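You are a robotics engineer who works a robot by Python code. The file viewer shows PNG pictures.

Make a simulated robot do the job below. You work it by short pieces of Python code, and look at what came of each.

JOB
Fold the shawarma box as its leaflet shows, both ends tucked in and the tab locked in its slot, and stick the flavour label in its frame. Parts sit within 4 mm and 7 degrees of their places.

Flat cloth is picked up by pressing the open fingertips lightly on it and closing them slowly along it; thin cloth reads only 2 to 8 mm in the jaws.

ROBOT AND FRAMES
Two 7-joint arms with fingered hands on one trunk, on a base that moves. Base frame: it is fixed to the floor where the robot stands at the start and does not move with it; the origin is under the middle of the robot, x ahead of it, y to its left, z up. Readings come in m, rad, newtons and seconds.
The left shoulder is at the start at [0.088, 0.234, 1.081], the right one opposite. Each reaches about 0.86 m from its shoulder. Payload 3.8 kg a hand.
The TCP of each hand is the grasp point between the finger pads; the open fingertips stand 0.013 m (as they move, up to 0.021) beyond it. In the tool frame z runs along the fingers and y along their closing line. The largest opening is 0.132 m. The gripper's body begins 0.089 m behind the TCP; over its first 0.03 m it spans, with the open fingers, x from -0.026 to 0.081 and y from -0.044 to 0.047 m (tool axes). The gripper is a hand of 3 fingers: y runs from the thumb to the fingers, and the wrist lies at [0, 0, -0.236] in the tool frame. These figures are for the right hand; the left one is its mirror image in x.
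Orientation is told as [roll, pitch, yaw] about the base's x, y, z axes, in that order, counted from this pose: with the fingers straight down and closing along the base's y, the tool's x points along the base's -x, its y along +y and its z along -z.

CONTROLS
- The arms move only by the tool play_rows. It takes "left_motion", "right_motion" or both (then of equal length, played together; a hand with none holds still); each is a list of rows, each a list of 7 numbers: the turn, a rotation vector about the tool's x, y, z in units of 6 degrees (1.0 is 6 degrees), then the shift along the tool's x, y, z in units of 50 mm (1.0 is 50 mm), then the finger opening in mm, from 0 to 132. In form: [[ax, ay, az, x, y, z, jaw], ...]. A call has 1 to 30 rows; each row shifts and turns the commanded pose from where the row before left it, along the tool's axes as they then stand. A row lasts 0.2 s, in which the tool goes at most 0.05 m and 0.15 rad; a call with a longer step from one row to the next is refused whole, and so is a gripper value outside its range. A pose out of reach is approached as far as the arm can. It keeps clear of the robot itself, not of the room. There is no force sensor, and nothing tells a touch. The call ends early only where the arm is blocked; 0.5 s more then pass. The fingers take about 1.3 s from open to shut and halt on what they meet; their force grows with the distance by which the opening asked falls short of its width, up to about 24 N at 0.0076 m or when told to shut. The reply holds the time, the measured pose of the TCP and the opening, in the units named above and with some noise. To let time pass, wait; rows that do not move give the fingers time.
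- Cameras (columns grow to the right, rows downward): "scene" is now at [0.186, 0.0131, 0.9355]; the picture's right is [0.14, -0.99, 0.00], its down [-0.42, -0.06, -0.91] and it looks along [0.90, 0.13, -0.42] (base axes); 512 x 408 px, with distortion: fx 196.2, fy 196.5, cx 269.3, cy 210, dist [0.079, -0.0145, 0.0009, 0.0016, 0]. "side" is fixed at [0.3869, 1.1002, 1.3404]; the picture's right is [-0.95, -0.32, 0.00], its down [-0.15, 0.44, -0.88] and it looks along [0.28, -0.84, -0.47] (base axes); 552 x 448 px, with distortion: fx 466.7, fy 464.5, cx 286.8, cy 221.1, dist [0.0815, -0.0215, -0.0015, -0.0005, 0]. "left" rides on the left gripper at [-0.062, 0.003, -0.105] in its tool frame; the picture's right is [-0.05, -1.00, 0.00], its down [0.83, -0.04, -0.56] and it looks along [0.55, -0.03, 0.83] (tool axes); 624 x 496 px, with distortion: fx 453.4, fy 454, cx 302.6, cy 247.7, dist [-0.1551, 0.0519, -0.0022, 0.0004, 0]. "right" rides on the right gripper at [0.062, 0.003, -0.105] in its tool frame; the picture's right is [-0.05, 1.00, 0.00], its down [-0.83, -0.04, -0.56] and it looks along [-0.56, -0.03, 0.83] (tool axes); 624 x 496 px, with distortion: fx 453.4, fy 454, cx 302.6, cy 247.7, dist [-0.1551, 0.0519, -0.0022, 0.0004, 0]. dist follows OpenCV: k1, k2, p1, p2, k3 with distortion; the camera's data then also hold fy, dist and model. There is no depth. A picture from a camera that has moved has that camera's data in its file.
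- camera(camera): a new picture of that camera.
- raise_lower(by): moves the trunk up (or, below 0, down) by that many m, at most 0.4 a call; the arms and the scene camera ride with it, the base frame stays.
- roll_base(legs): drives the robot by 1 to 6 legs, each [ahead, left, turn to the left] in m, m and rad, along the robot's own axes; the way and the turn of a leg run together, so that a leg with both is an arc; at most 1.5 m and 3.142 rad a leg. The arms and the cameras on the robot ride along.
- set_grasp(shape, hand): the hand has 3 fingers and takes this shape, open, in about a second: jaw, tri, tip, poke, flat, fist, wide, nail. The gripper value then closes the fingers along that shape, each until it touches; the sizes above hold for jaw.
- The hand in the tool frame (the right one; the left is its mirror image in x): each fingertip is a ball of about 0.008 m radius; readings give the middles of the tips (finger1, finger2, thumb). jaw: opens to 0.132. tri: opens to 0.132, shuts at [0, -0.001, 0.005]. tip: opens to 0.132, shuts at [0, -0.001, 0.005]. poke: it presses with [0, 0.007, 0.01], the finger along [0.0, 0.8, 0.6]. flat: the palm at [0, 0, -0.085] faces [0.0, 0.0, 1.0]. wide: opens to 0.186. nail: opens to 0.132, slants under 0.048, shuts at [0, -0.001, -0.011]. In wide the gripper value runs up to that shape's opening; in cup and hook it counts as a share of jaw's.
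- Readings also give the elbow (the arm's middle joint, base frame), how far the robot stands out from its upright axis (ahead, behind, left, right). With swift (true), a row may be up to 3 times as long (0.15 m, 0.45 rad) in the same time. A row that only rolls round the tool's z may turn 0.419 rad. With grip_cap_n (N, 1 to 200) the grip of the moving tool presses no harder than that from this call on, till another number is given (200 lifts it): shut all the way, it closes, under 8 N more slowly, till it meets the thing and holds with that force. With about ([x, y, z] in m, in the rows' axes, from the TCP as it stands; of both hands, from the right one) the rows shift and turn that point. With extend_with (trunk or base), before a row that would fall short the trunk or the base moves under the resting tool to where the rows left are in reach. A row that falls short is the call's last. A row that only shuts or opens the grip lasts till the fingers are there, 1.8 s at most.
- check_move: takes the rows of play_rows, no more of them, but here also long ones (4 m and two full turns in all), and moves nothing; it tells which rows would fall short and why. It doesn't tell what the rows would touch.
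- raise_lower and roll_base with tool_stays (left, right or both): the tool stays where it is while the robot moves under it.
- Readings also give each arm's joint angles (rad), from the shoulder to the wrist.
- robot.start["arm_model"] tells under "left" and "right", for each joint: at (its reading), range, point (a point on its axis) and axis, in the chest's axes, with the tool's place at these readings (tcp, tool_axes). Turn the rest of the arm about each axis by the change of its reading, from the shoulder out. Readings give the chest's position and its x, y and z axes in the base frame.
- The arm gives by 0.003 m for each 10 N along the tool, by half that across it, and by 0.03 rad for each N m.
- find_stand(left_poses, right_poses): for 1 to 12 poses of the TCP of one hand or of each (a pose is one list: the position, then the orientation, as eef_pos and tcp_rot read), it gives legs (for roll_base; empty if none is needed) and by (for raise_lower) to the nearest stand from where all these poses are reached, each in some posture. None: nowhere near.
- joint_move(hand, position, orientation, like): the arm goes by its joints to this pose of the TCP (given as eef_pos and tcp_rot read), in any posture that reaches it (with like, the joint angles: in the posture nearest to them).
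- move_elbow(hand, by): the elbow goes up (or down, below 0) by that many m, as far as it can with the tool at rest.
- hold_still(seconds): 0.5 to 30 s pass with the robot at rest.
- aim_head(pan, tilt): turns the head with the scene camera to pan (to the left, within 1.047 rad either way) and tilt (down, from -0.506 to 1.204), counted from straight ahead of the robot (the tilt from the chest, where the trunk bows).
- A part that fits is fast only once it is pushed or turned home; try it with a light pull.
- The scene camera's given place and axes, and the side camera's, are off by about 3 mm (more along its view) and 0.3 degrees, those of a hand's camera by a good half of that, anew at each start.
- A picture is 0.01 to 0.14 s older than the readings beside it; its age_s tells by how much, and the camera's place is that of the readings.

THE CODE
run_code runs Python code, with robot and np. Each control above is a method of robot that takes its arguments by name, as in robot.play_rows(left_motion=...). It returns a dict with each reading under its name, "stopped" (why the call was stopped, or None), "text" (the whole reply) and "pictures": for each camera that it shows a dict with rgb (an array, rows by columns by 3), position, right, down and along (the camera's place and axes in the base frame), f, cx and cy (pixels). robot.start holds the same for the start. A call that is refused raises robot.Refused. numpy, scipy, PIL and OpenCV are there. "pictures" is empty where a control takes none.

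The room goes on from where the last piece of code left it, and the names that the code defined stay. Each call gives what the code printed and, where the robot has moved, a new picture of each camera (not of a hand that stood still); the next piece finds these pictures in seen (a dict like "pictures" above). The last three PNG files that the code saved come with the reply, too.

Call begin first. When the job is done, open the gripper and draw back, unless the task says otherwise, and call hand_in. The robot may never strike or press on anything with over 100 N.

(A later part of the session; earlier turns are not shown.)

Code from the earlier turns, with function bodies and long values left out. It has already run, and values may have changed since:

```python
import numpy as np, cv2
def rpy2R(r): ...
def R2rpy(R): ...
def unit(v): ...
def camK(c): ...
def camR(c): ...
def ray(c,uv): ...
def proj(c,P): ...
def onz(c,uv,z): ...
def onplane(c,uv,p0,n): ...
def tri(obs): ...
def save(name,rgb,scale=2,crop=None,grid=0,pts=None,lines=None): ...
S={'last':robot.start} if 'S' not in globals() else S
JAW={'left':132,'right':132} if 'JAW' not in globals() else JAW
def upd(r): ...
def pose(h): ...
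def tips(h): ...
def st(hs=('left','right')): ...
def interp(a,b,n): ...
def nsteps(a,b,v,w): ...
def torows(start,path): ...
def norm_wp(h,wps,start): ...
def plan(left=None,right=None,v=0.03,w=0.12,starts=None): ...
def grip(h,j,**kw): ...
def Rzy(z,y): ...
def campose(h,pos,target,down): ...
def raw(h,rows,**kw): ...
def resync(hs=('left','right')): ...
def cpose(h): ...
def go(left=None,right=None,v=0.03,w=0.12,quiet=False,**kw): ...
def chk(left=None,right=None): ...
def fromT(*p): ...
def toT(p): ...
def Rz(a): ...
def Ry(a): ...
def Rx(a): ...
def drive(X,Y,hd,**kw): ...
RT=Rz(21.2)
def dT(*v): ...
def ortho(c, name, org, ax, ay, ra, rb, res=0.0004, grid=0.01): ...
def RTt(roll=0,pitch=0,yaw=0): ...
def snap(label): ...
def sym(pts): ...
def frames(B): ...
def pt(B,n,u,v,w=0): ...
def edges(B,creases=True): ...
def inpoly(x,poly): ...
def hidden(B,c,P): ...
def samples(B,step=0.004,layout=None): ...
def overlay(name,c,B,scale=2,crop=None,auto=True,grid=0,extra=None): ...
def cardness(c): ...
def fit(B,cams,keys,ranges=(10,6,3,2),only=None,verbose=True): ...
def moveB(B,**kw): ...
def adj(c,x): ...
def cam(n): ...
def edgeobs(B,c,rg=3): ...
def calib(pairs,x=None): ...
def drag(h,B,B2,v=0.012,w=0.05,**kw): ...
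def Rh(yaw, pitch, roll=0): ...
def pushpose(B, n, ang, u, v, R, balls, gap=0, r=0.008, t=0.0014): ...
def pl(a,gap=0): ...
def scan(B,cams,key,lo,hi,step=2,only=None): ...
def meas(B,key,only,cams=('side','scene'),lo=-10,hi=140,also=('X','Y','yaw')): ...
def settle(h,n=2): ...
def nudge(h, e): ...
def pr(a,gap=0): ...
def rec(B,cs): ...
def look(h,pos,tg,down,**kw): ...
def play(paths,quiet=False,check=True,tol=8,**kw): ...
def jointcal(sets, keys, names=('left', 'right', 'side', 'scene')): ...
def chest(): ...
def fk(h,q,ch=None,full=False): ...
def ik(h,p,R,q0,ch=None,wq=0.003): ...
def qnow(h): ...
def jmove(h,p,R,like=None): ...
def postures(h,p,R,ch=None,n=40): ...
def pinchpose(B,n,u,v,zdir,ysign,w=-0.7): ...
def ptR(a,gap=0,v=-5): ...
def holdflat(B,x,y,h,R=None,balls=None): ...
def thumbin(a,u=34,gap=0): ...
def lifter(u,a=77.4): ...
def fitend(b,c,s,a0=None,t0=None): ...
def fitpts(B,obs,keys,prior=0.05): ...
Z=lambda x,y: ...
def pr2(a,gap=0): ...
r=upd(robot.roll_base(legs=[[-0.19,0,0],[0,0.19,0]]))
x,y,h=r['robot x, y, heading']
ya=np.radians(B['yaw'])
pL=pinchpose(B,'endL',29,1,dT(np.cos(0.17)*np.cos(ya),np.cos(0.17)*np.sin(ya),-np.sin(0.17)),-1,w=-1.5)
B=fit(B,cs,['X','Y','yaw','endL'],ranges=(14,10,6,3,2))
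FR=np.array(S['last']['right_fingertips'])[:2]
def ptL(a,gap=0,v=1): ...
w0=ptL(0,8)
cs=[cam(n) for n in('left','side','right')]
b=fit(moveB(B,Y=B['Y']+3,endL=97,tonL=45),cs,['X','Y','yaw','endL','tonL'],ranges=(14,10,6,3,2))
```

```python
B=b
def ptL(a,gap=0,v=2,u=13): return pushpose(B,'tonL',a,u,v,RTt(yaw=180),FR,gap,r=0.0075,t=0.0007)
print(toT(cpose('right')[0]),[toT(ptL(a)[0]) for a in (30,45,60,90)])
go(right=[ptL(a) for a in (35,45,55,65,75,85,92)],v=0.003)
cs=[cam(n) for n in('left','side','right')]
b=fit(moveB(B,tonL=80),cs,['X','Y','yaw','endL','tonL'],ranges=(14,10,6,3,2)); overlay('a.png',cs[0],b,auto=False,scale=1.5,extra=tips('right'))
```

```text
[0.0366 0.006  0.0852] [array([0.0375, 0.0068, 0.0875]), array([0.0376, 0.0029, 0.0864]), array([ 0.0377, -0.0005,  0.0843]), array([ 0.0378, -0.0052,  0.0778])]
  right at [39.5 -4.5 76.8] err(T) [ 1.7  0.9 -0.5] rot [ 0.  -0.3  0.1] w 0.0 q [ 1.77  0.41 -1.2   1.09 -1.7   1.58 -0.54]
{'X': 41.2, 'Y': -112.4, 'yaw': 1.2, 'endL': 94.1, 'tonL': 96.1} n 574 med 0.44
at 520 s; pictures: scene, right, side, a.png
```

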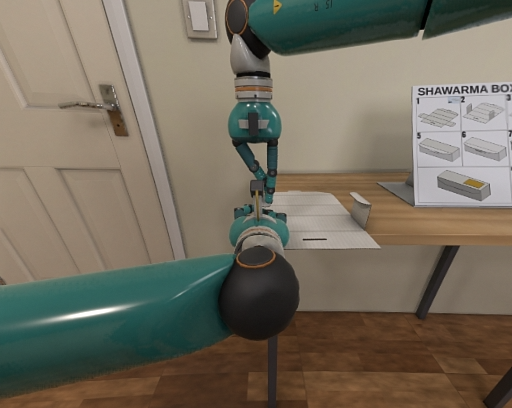

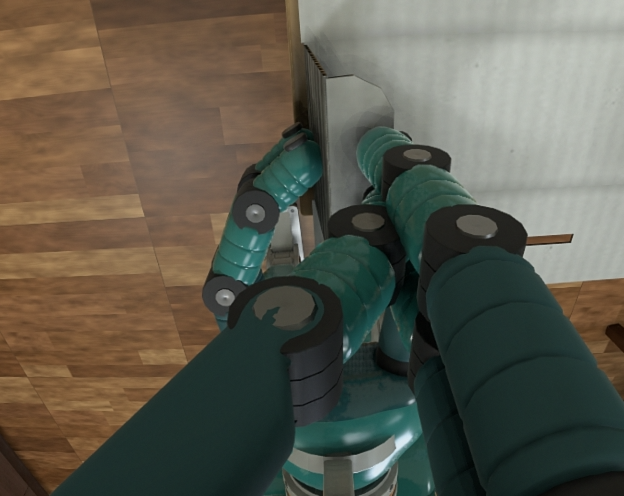

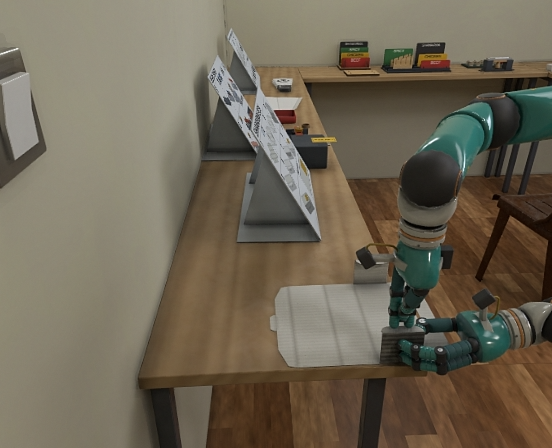

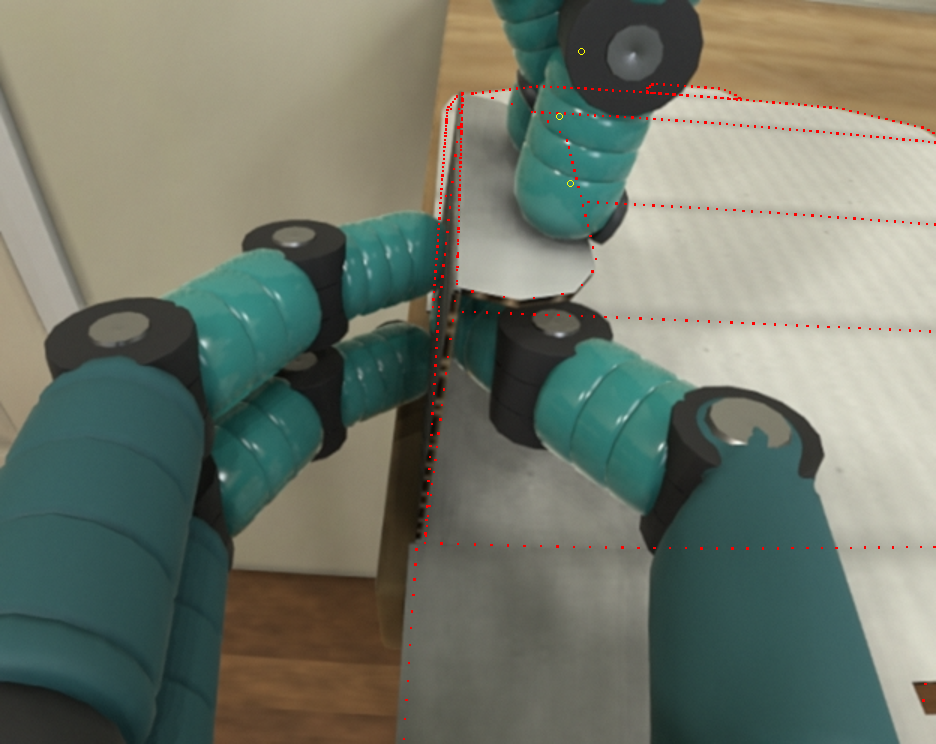

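```python
p,R=cpose('right'); go(right=(p+dT(0,0.001,-0.0035),),v=0.003)
cs=[cam(n) for n in('left','side','right')]
b=fit(moveB(b,Y=-111,endL=95,tonL=107),cs,['X','Y','yaw','endL','tonL'],ranges=(10,6,3,2)); overlay('a.png',cs[0],b,auto=False,scale=2.5,crop=(200,30,500,400))
robot.hold_still(seconds=15)
p,R=cpose('right'); go(right=[(p+[0,0,0.02],)],v=0.005); go(right=[(p+[0,0,0.06],)])
grip('left',30)
cs=[cam(n) for n in('left','side','right')]
b=fit(moveB(b,Y=-113,endL=91,tonL=87),cs,['X','Y','yaw','endL','tonL'],ranges=(14,10,6,3,2)); overlay('b.png',cs[0],b,auto=False,scale=2.5,crop=(200,30,500,400))
```

```text
right at [36.5 -3.9 75.3] err(T) [-1.3  0.5  1.5] rot [ 0.  -0.3  0.1] w 0.0 q [ 1.76  0.4  -1.2   1.09 -1.7   1.58 -0.53]
{'X': 40.4, 'Y': -112.3, 'yaw': 0.4, 'endL': 92.3, 'tonL': 111.3} n 529 med 0.48
  right at [37.  -4.3 93.7] err(T) [-0.8  0.1 -0.1] rot [ 0.1 -0.3  0.1] w 0.0 q [ 1.79  0.42 -1.19  1.1  -1.68  1.61 -0.53]
  right at [ 38.8  -5.  134.1] err(T) [ 1.  -0.6  0.3] rot [ 0.1 -0.4  0.1] w 0.0 q [ 1.85  0.44 -1.16  1.1  -1.65  1.66 -0.53]
{'X': 40.4, 'Y': -114.2, 'yaw': 1.0, 'endL': 89.9, 'tonL': 84.1} n 652 med 0.35
at 539 s; pictures: scene, right, left, side, a.png, b.png
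```

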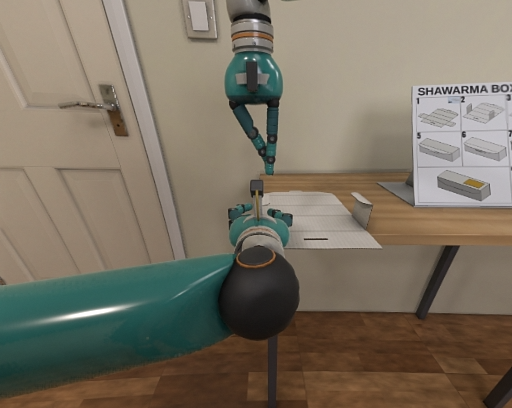

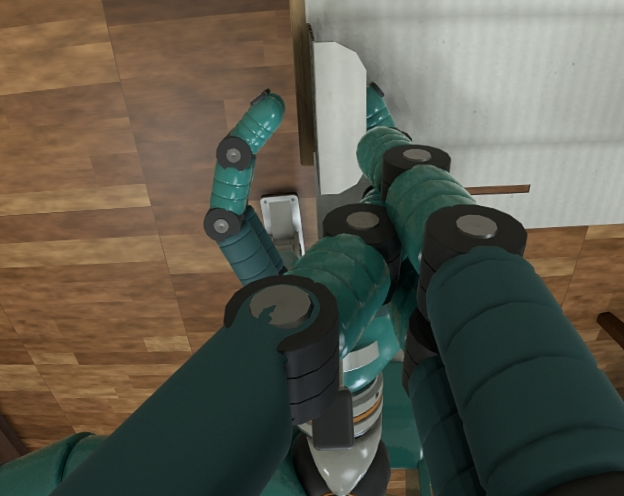

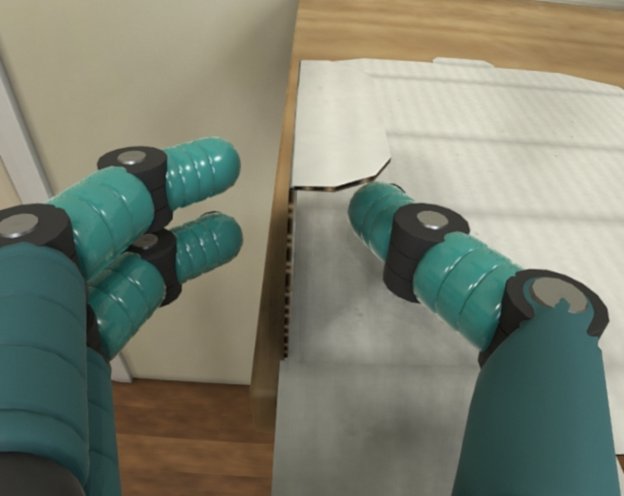

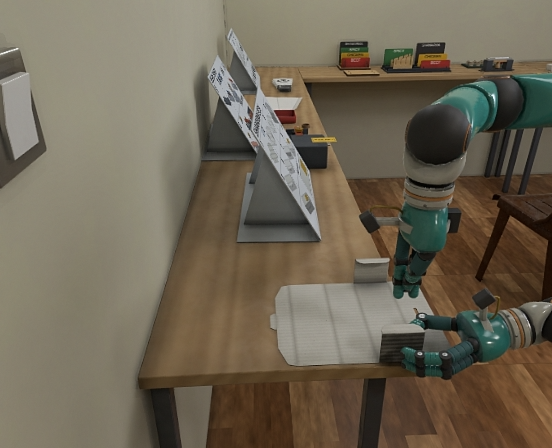

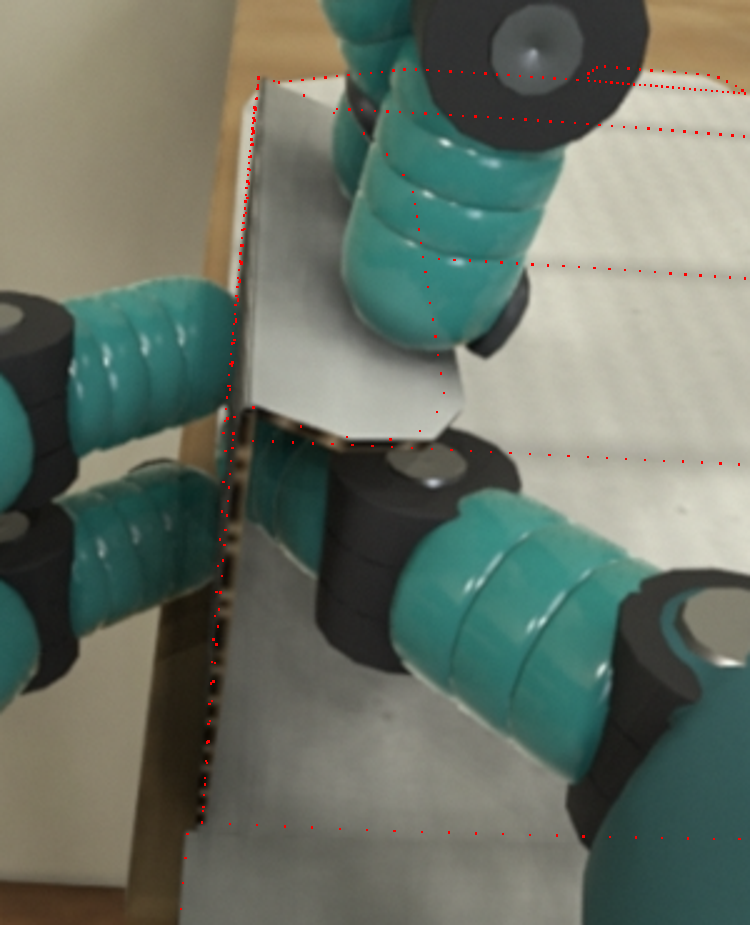

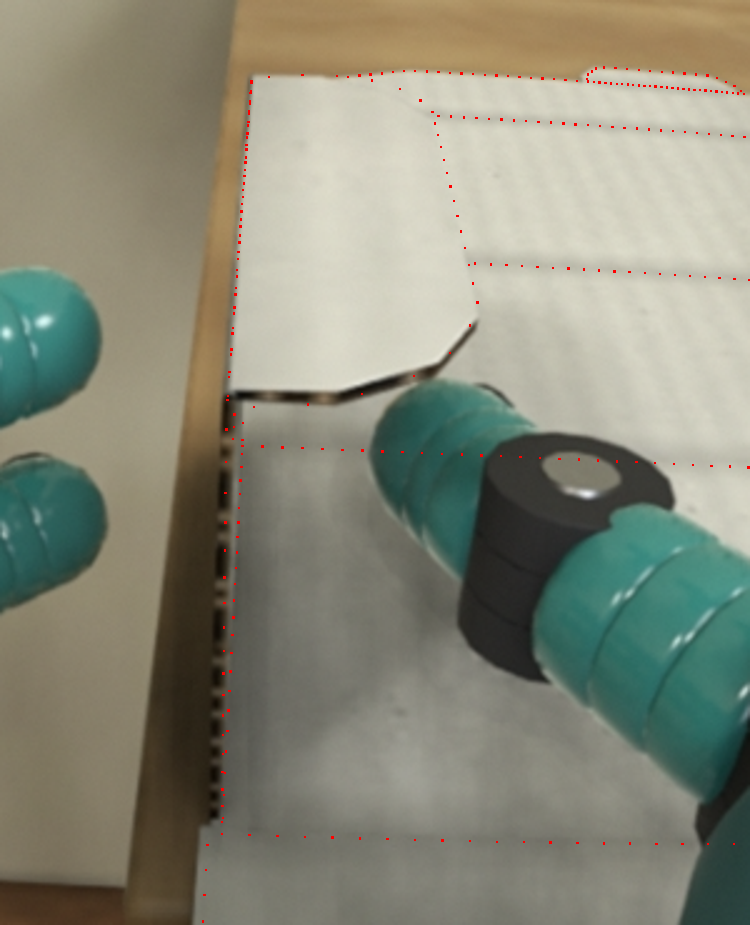

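```python
B=moveB(b,tonL=85.5,endL=90.5)
p,R=cpose('left'); go(left=[(p-0.07*R[:,2],),(fromT(-0.10,0.03,0.045),)],v=0.015)
upd(robot.set_grasp(shape='flat',hand='left'));JAW['left']=0
drive(-0.54,-0.14,0); resync()
cs=[cam(n) for n in('left','side','right','scene')]
B=fit(B,cs,['X','Y','yaw','endL','endR'],ranges=(10,6,3,2))
FL=np.array(S['last']['left_fingertips'])[:2];FR=np.array(S['last']['right_fingertips'])[:2]; print(FL,FR)
hR=lambda h,x=5,y=30: holdflat(B,x,y,h,RTt(yaw=180+B['yaw']),FR)
go(right=[hR(110),hR(18)],v=0.02); go(right=hR(6.5),v=0.003); print(toT(tips('right'))*1000)
def pf(a,gap=0): return pushpose(B,'front',a,37,-32,Rh(B['yaw'],np.clip(a-15,0,75)*15/75),FL,gap,r=0.008,t=0.0007)
w0=pf(0,10); print(toT(w0[0]))
chk(left=[(w0[0]+dT(-0.06,0,0.0),w0[1]),w0,pf(45),pf(90),pf(110)])
```

```text
left at [-101.7   29.7   45. ] err(T) [-1.7 -0.3 -0. ] rot [ 0.1 -0.  -0.2] w 0.0302 q [ 0.75  0.5  -1.34  2.17  2.23  1.72 -0.17]
base T [-0.5436 -0.139 ] -0.0005615801595420466
{'X': 40.9, 'Y': -113.3, 'yaw': 1.0, 'endL': 92.6, 'endR': 88.1} n 1560 med 0.44
[[-0.0121  0.024   0.0158]
 [ 0.0123  0.0248  0.0159]] [[ 0.0122  0.0229  0.0157]
 [-0.0119  0.0246  0.0155]]
  right at [ 43.6 -60.4  31.2] err(T) [-1.2 -0.9 -3.2] rot [-0.1  0.1  0. ] w 0.0 q [ 1.82  0.08 -1.25  0.53 -1.7   1.48 -0.77]
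  right at [ 45.6 -60.4  25.2] err(T) [ 0.9 -0.9  2.3] rot [-0.2 -0.1  0. ] w 0.0 q [ 1.81  0.06 -1.25  0.5  -1.7   1.46 -0.79]
[[ 58.2662 -83.1238   9.581 ]
 [ 34.1996 -85.2466   9.762 ]
 [ 46.4575 -83.5865  24.57  ]]
[-0.0456 -0.1072 -0.03  ]
every row is in reach
left fingertips at the last pose, as now bent (base frame): [[0.393, 0.446, 0.85], [0.387, 0.445, 0.827], [0.377, 0.439, 0.842]]
at 548 s; pictures: scene, right, left, side
```

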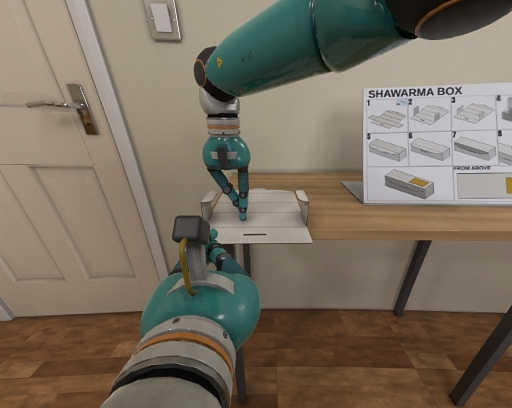

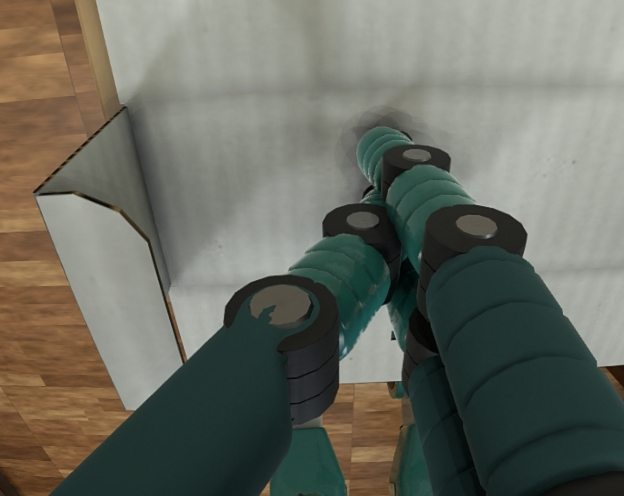

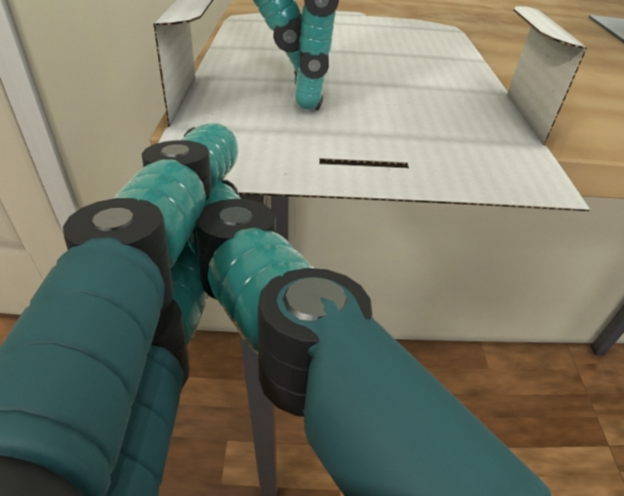

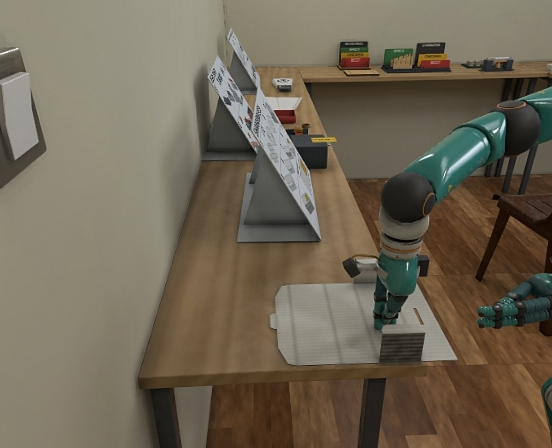

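```python
go(left=[(w0[0]+dT(-0.06,0,0.0),w0[1])],v=0.02); go(left=w0,v=0.012)
go(left=[pf(a) for a in range(0,81,10)]+[pf(86)],v=0.006)
cs=[cam(n) for n in('side','right','left')]
b=fit(moveB(B,front=83),cs,['X','Y','yaw','front','endL','endR'],ranges=(14,10,6,3,2)); overlay('a.png',cs[0],b); overlay('b.png',cs[2],b,auto=False,scale=1.5)
```

```text
left at [-107.7 -107.   -31.2] err(T) [-2.1  0.2 -1.2] rot [ 0.  0. -0.] w 0.0 q [ 0.72  0.41 -1.44  1.75  2.    1.58  0.17]
  left at [ -46.5 -107.9  -31.6] err(T) [-0.9 -0.7 -1.6] rot [ 0.2  0.1 -0.3] w 0.0 q [ 0.82  0.41 -1.37  1.64  2.1   1.49  0.22]
  left at [ -25.8 -107.7   41. ] err(T) [-2.7 -0.8  0.2] rot [-0.  -0.1 -0.1] w 0.0 q [ 0.9   0.47 -1.17  1.97  2.51  1.54 -0.14]
{'X': 40.0, 'Y': -111.6, 'yaw': 0.5, 'front': 84.0, 'endL': 92.9, 'endR': 88.9} n 767 med 0.38
at 555 s; pictures: scene, left, side, a.png, b.png
```

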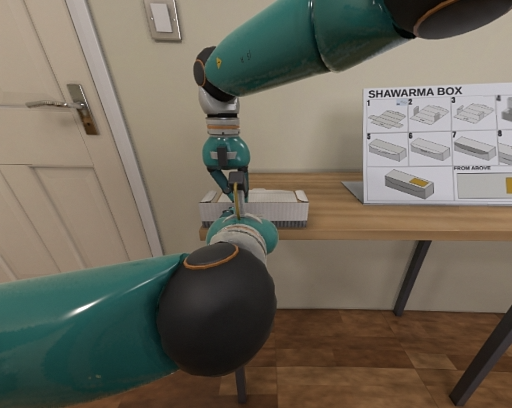

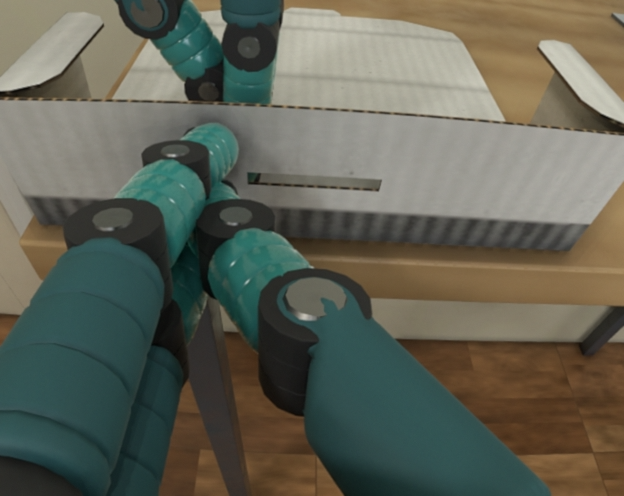

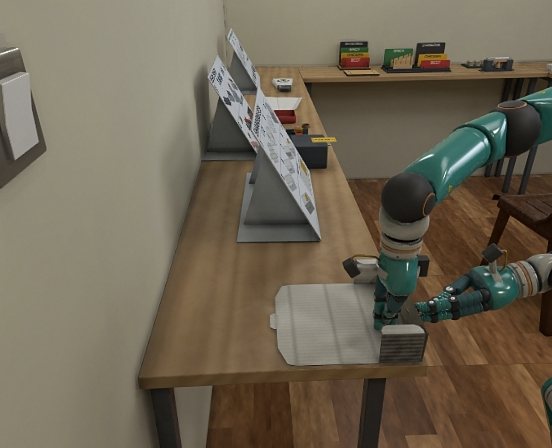

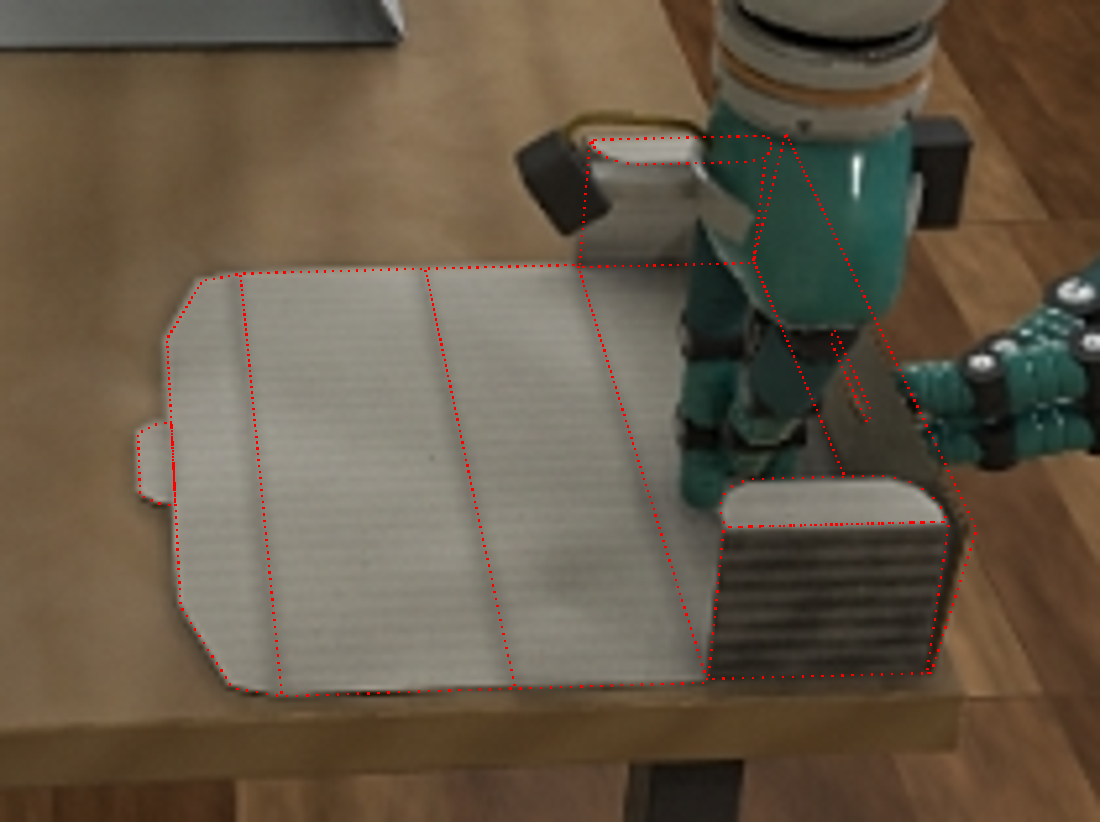

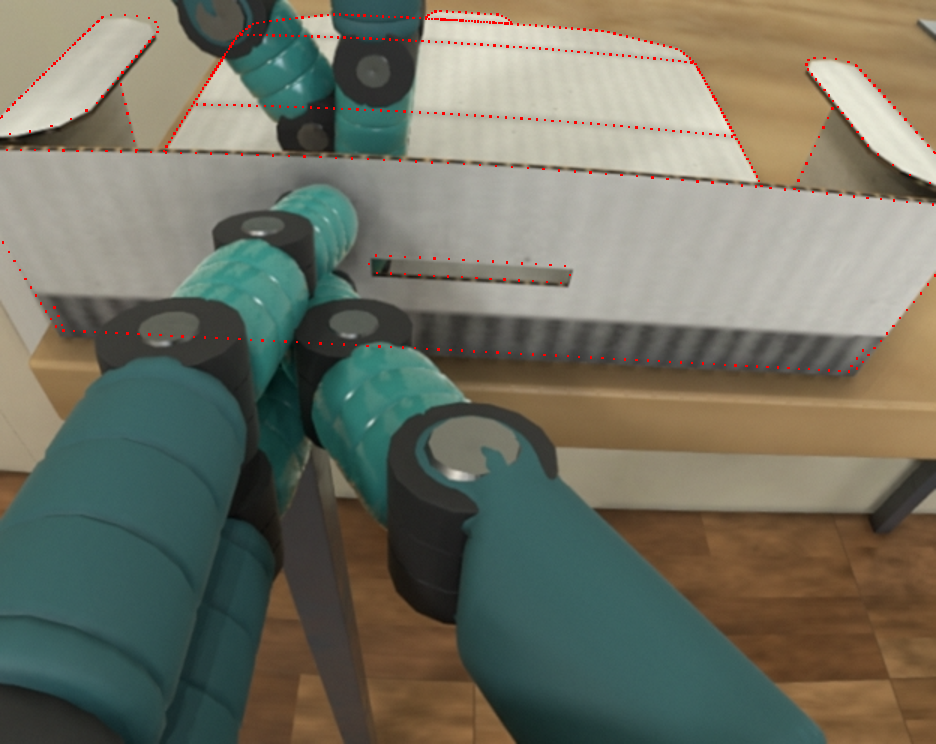

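```python
B=b
for a in (92,97,102):
    go(left=[pf(a)],v=0.003)
    cs=[cam(n) for n in('side','left')]
    b=fit(moveB(b,front=b['front']+2),cs,['X','Y','yaw','front'],ranges=(10,6,3,2))
    if b['X']>B['X']+2.5: break
overlay('a.png',cs[0],b); overlay('b.png',cs[1],b,auto=False,scale=1.5)
```

```text
left at [ -20.3 -105.6   41.3] err(T) [-1.4 -1.1 -1.1] rot [-0.  -0.4  0. ] w 0.0 q [ 0.91  0.49 -1.16  1.98  2.54  1.53 -0.14]
{'X': 40.5, 'Y': -111.7, 'yaw': 0.4, 'front': 90.6} n 707 med 0.31
  left at [ -17.9 -105.7   41.1] err(T) [-3.4 -1.2 -1.9] rot [ 0.  -0.4  0.3] w 0.0 q [ 0.91  0.49 -1.16  1.97  2.55  1.52 -0.14]
{'X': 41.9, 'Y': -111.3, 'yaw': -0.7, 'front': 90.4} n 711 med 0.43
  left at [ -14.1 -105.4   42.6] err(T) [-3.9 -1.  -0.5] rot [-0.  -0.3  0.1] w 0.0 q [ 0.92  0.49 -1.15  1.96  2.55  1.52 -0.14]
{'X': 44.6, 'Y': -110.8, 'yaw': -1.9, 'front': 89.7} n 705 med 0.33
at 558 s; pictures: scene, left, side, a.png, b.png
```

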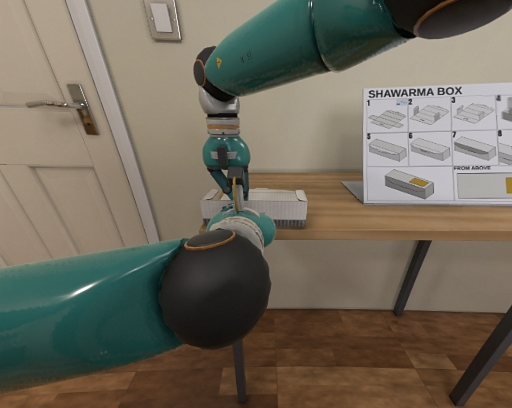

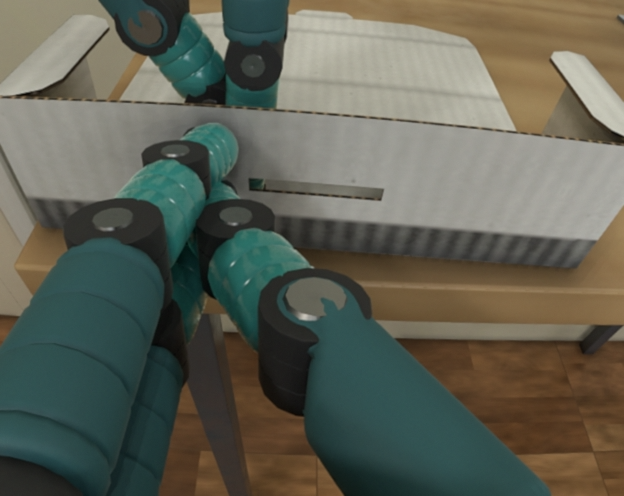

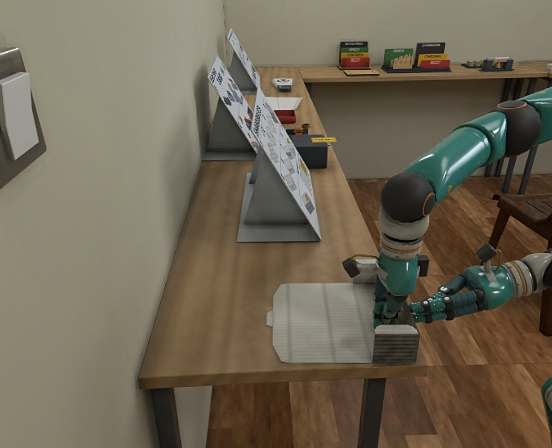

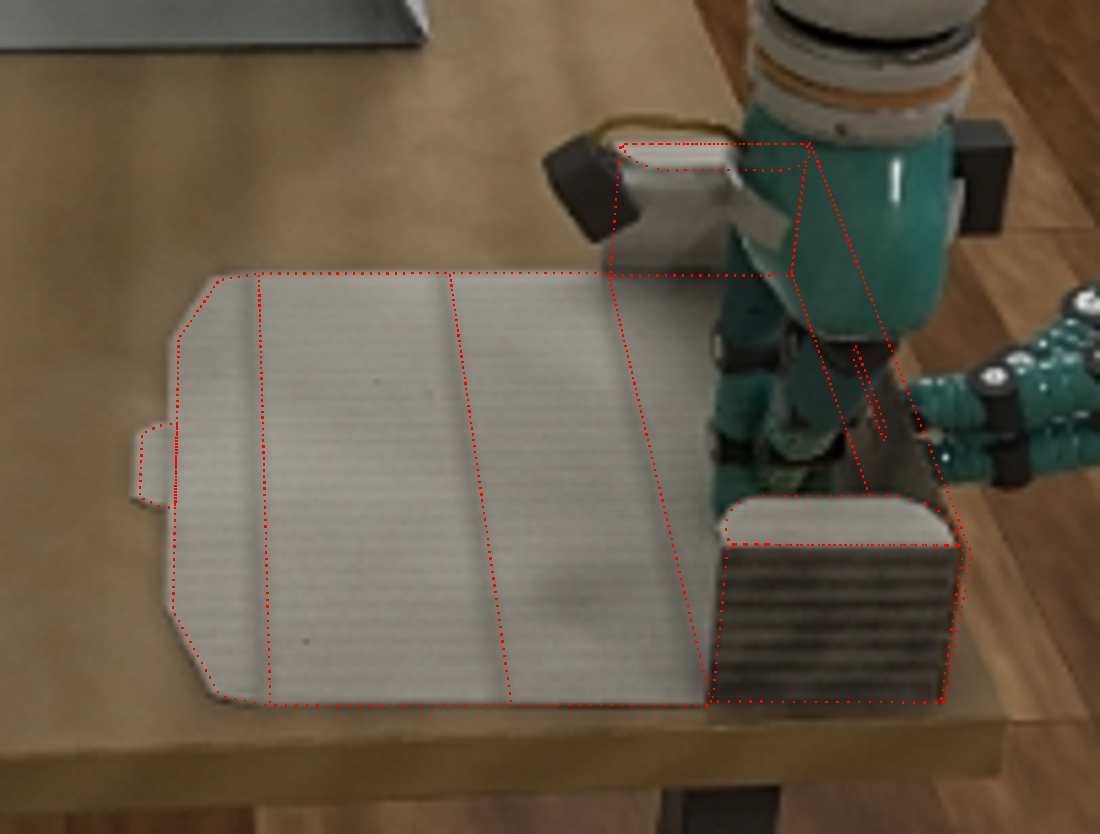

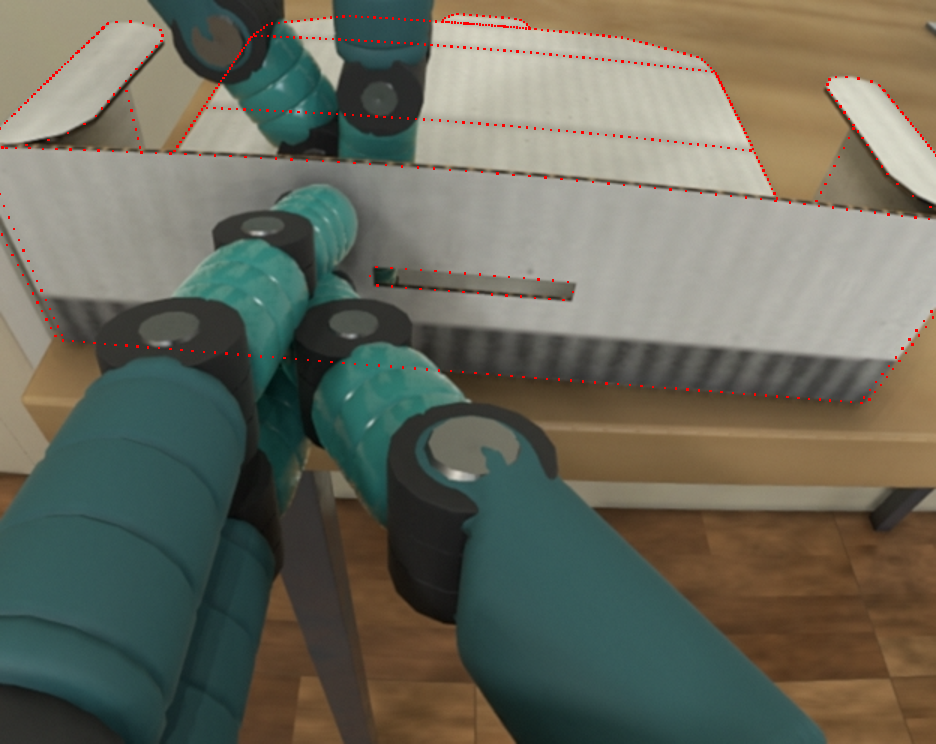

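```python
robot.hold_still(seconds=30)
B=b
p,R=cpose('left'); go(left=[(p+dT(-0.035,0,-0.005),)],v=0.005)
cs=[cam(n) for n in('side','left')]
a=scan(B,cs,'front',50,92,only=['front']); b=fit(moveB(B,front=a),cs,['X','Y','yaw','front'],ranges=(10,6,3,2))
overlay('a.png',cs[0],b); overlay('b.png',cs[1],b,auto=False,scale=1.5)
```

```text
left at [ -45.4 -104.    39.1] err(T) [-0.2  0.4  1. ] rot [-0.   0.3 -0.1] w 0.0 q [ 0.88  0.49 -1.2   2.04  2.51  1.58 -0.15]
{'X': 46.2, 'Y': -111.1, 'yaw': -2.2, 'front': 68.3} n 715 med 0.46
at 590 s; pictures: scene, left, side, a.png, b.png
```

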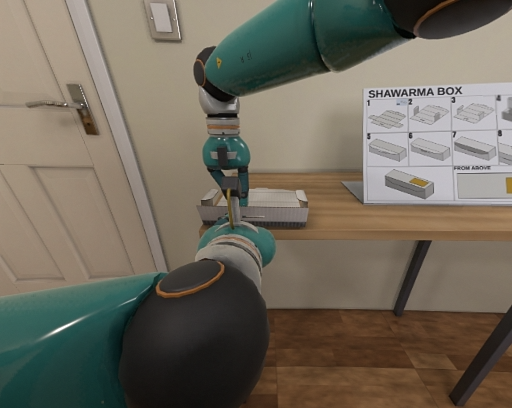

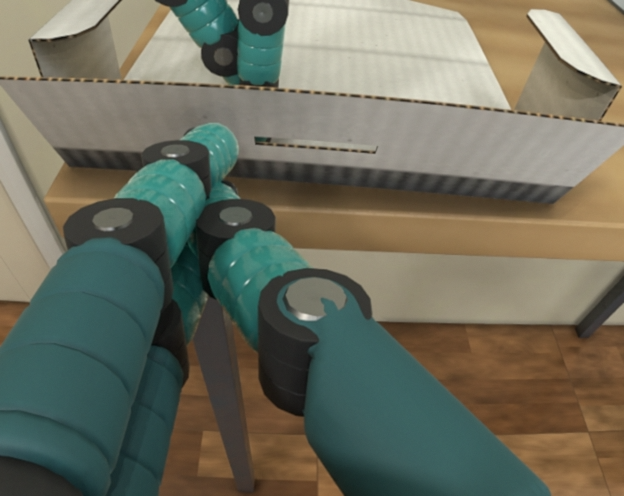

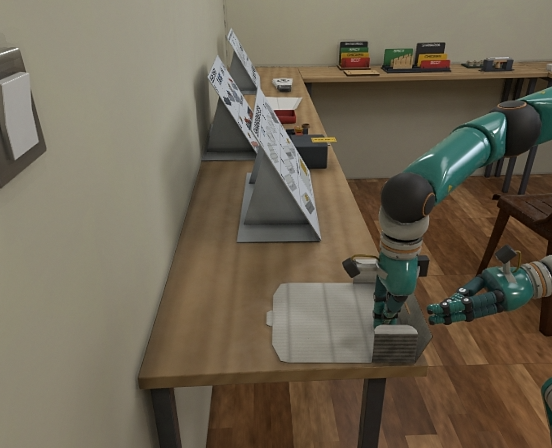

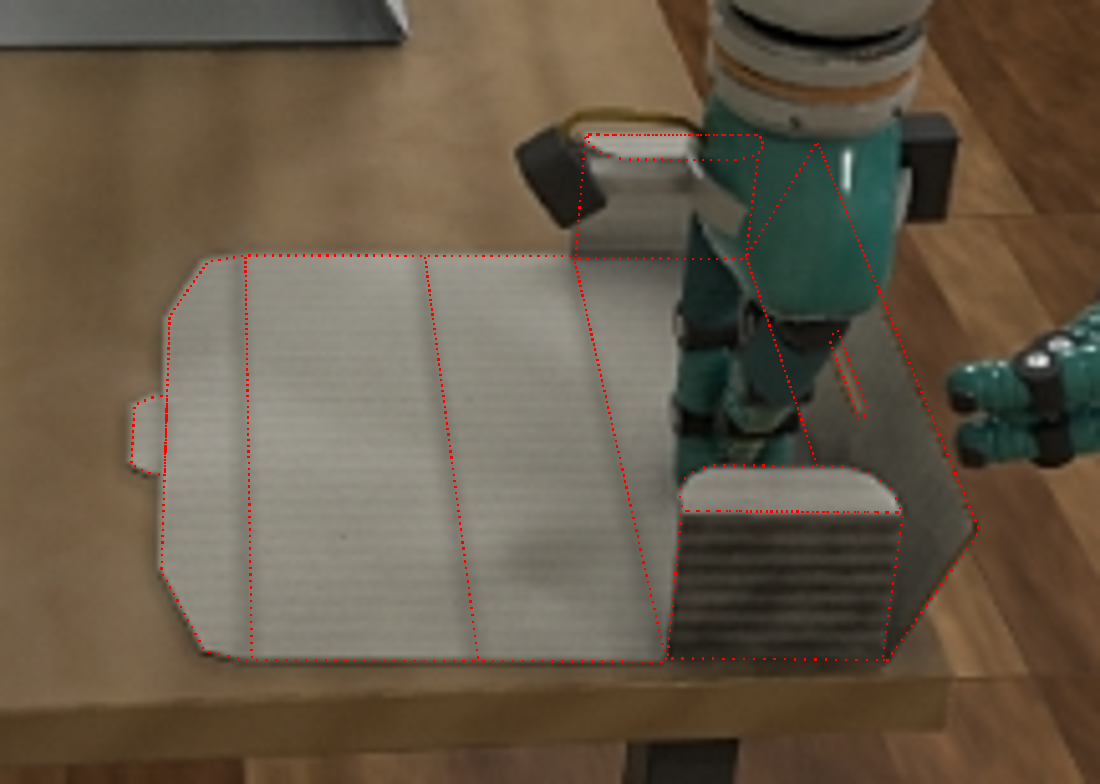

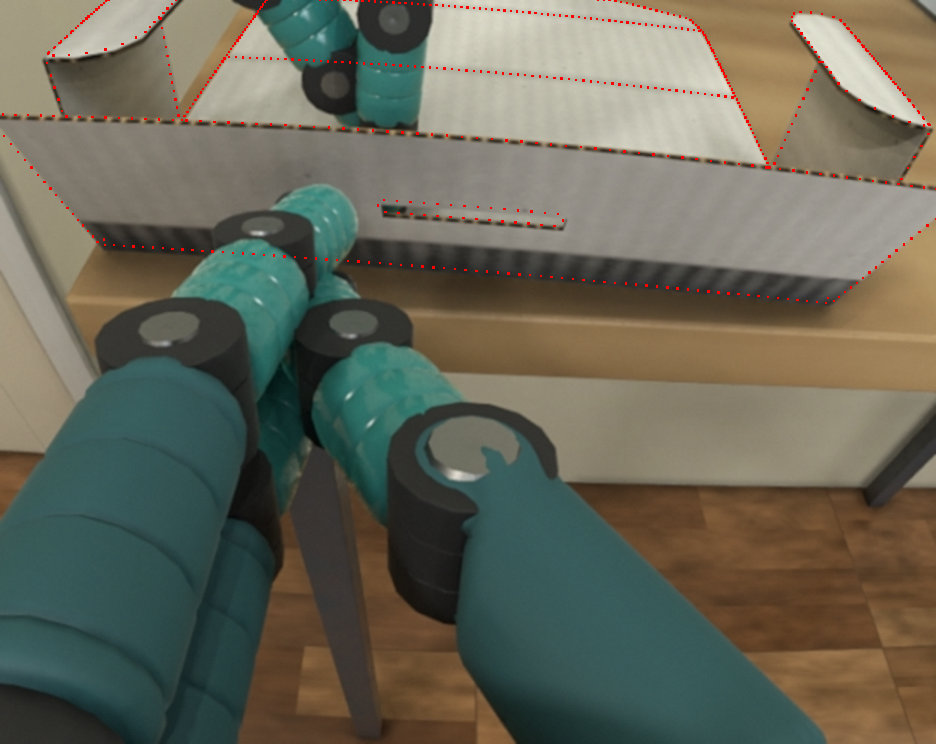

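```python
B=b
p,R=cpose('left'); go(left=[(fromT(-0.11,0.0,0.06),Rh(-10,15))],v=0.02)
p,R=cpose('right'); go(right=[(p+[0,0,0.10],)],v=0.02)
cs=[cam(n) for n in('side','right','left')]; B=fit(B,cs,['X','Y','yaw','front','endL','endR'])
cp,cR=chest(); x,y,h=S['last']['robot x, y, heading']; bT=toT([x,y,0])
for bx,by in ((-0.40,0.10),(-0.40,0.18)):
    ch2=(cp+dT(bx-bT[0],by-bT[1],0),cR); print(bx,by)
    for nm,(p,R) in dict(under=(fromT(0.09,0.03,-0.03),Rh(-95,0)),top=(fromT(0.07,0.03,0.04),Rh(-100,15)),vise=(fromT(0.05,-0.02,0.025),Rh(-90,15))).items():
        for q0 in ([0.9,0.6,-1.0,1.5,2.4,0.3,0],[0.9,0.6,-1.0,1.5,-2.4,-0.6,-1.5],[0.9,0.6,-1.0,1.5,0.6,0.6,1.5]):
            q,e=ik('left',p,R,q0,ch2); print(' ',nm,np.round(q,2),round(e,3),np.round(toT(fk('left',q,ch2,True)[2][3]),2))
```

```text
left at [-111.4    0.    58.4] err(T) [-1.4  0.  -1.6] rot [ 0.1 -0.  -0. ] w 0.0 q [ 0.7   1.   -1.23  2.45  2.46  1.37 -0.04]
  right at [ 46.4 -60.3 123.4] err(T) [ 1.7 -0.8  0.5] rot [ 0.1  0.1 -0. ] w 0.0 q [ 1.95  0.15 -1.2   0.6  -1.64  1.61 -0.74]
{'X': 47.6, 'Y': -112.0, 'yaw': -1.7, 'front': 69.0, 'endL': 92.0, 'endR': 89.1} n 886 med 0.32
-0.4 0.1
  under [ 0.99  0.41 -0.9   0.91  2.62 -1.09 -0.45] 0.0 [-0.12  0.4   0.1 ]
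  under [ 1.27  0.51 -1.61  0.91 -2.83 -1.06 -0.82] 0.0 [-0.07  0.4   0.16]
  under [ 1.26  0.51 -1.58  0.91  0.28  1.06  2.33] 0.0 [-0.07  0.4   0.16]
  top [ 1.18  0.7  -1.1   1.41  2.5  -0.81 -0.05] 0.0 [-0.09  0.47  0.18]
  top [ 1.61  0.75 -1.83  1.41 -2.81 -0.73 -0.7 ] 0.0 [-0.03  0.44  0.28]
  top [ 1.6   0.75 -1.82  1.41  0.32  0.73  2.45] 0.0 [-0.03  0.44  0.28]
  vise [ 1.15  0.67 -1.21  1.58  2.43 -0.41  0.06] 0.0 [-0.09  0.46  0.16]
  vise [ 1.53  0.71 -1.75  1.58 -2.53 -0.39 -0.99] 0.0 [-0.04  0.44  0.26]
  vise [ 1.52  0.71 -1.74  1.58  0.6   0.39  2.16] 0.0 [-0.04  0.44  0.25]
-0.4 0.18
  under [ 1.07  0.23 -0.91  0.75  2.6  -1.04 -0.47] 0.0 [-0.11  0.41  0.11]
  under [ 1.31  0.31 -1.61  0.76 -2.81 -1.01 -0.81] 0.0 [-0.07  0.42  0.16]
  under [ 1.3   0.31 -1.58  0.76  0.3   1.    2.35] 0.0 [-0.07  0.42  0.15]
  top [ 1.26  0.52 -1.16  1.3   2.47 -0.72  0.  ] 0.0 [-0.07  0.49  0.17]
  top [ 1.66  0.55 -1.84  1.3  -2.72 -0.66 -0.7 ] 0.0 [-0.02  0.46  0.28]
  top [ 1.65  0.56 -1.82  1.3   0.4   0.65  2.45] 0.0 [-0.02  0.46  0.27]
  vise [ 1.26  0.48 -1.28  1.44  2.41 -0.33  0.11] 0.0 [-0.07  0.47  0.16]
  vise [ 1.56  0.5  -1.72  1.44 -2.45 -0.32 -1.01] 0.0 [-0.03  0.45  0.24]
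  vise [ 1.55  0.5  -1.72  1.44  0.68  0.32  2.15] 0.0 [-0.03  0.45  0.24]
at 593 s; pictures: scene, right, left, side
```

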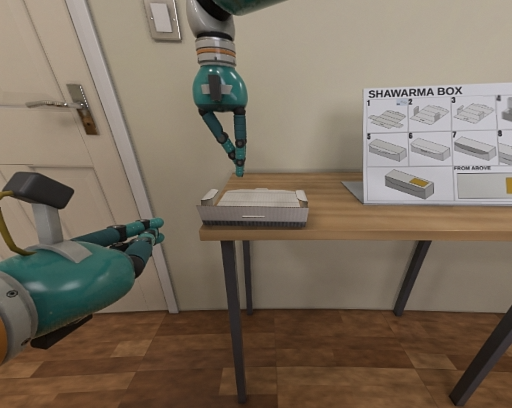

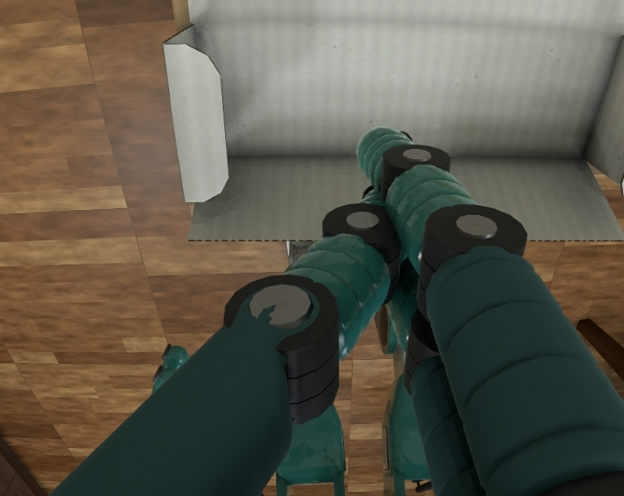

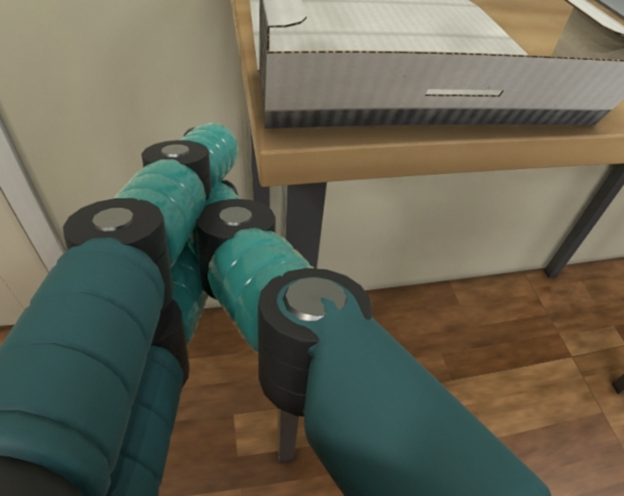

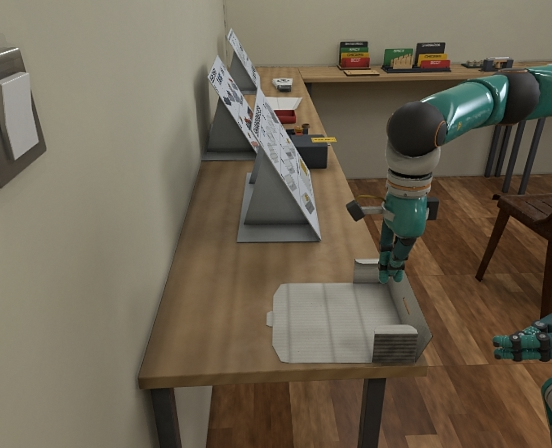

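```python
go(right=(fromT(-0.08,-0.27,0.15),RTt(yaw=180)))
drive(-0.40,0.08,0); resync(); upd(robot.aim_head(pan=-0.25,tilt=0.5))
go(left=[(fromT(0.04,0.20,0.05),Rh(-45,12)),(fromT(0.07,0.13,0.04),Rh(-90,8))])
def Rhold(tilt=15): return RT@Rz(B['yaw'])@Ry(-tilt)@rpy2R(np.radians([0,0,-90]))
print(RT.T@Rhold()[:,2],RT.T@Rhold()[:,1])
FR=np.array(S['last']['right_fingertips'])[:2]
hR=lambda h,x=13,y=0: holdflat(B,x,y,h,Rhold(),FR)
go(right=[hR(120)]); st()
cs=[cam(n) for n in('side','right','left','scene')]; B=fit(B,cs,['X','Y','yaw','front','endL','endR'])
go(right=[hR(18)],v=0.02); save('a.png',cam('scene'),4,(150,80,400,300))
```

```text
right at [ -78.4 -273.2  149.3] err(T) [ 1.6 -3.2 -0.7] rot [ 0.2 -0.5  0. ] w 0.0 q [ 1.65  1.   -1.05  1.88 -1.54  1.7  -0.32]
base T [-0.3928  0.0929] 0.5151004354581993
  left at [ 70.7 129.7  40.3] err(T) [ 0.7 -0.3  0.3] rot [-0.2  0.  -0.1] w 0.0 q [ 1.47  1.01 -1.83  1.54  0.51  0.83  2.19]
[ 0.2587 -0.0078 -0.9659] [ 0.9655 -0.029   0.2588]
  right at [  34.2 -112.   129.2] err(T) [ 0.5 -0.3 -0.9] rot [0.  0.  0.5] w 0.0 q [ 1.51  1.31 -1.05  2.31 -1.77  1.52 -1.76]
left [0.3702, 0.6642, 0.8416] [  0.1 -82.2 -68.6] w 0.0 flat q [1.47, 1.011, -1.829, 1.543, 0.51, 0.833, 2.19] elb [0.0871, 0.9719, 1.0829]
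right [0.4234, 0.4269, 0.9292] [ 15.   0. -70.] w 0.0 flat q [1.508, 1.311, -1.049, 2.309, -1.773, 1.522, -1.759] elb [0.3808, 0.1071, 1.1582]
t 606.0 base [-0.0488, 0.4638, 0.379] chest [-0.0313, 0.4668, 1.138] trunk [-0.433, 0.048]
{'X': 46.6, 'Y': -110.9, 'yaw': -2.1, 'front': 69.6, 'endL': 92.0, 'endR': 86.2} n 1375 med 0.38
  right at [  32.5 -109.8   27.9] err(T) [-0.3  0.8 -0.2] rot [0.  0.1 0.2] w 0.0 q [ 1.33  1.22 -1.2   2.27 -2.07  1.4  -1.7 ]
at 608 s; pictures: scene, right, left, side, a.png
```

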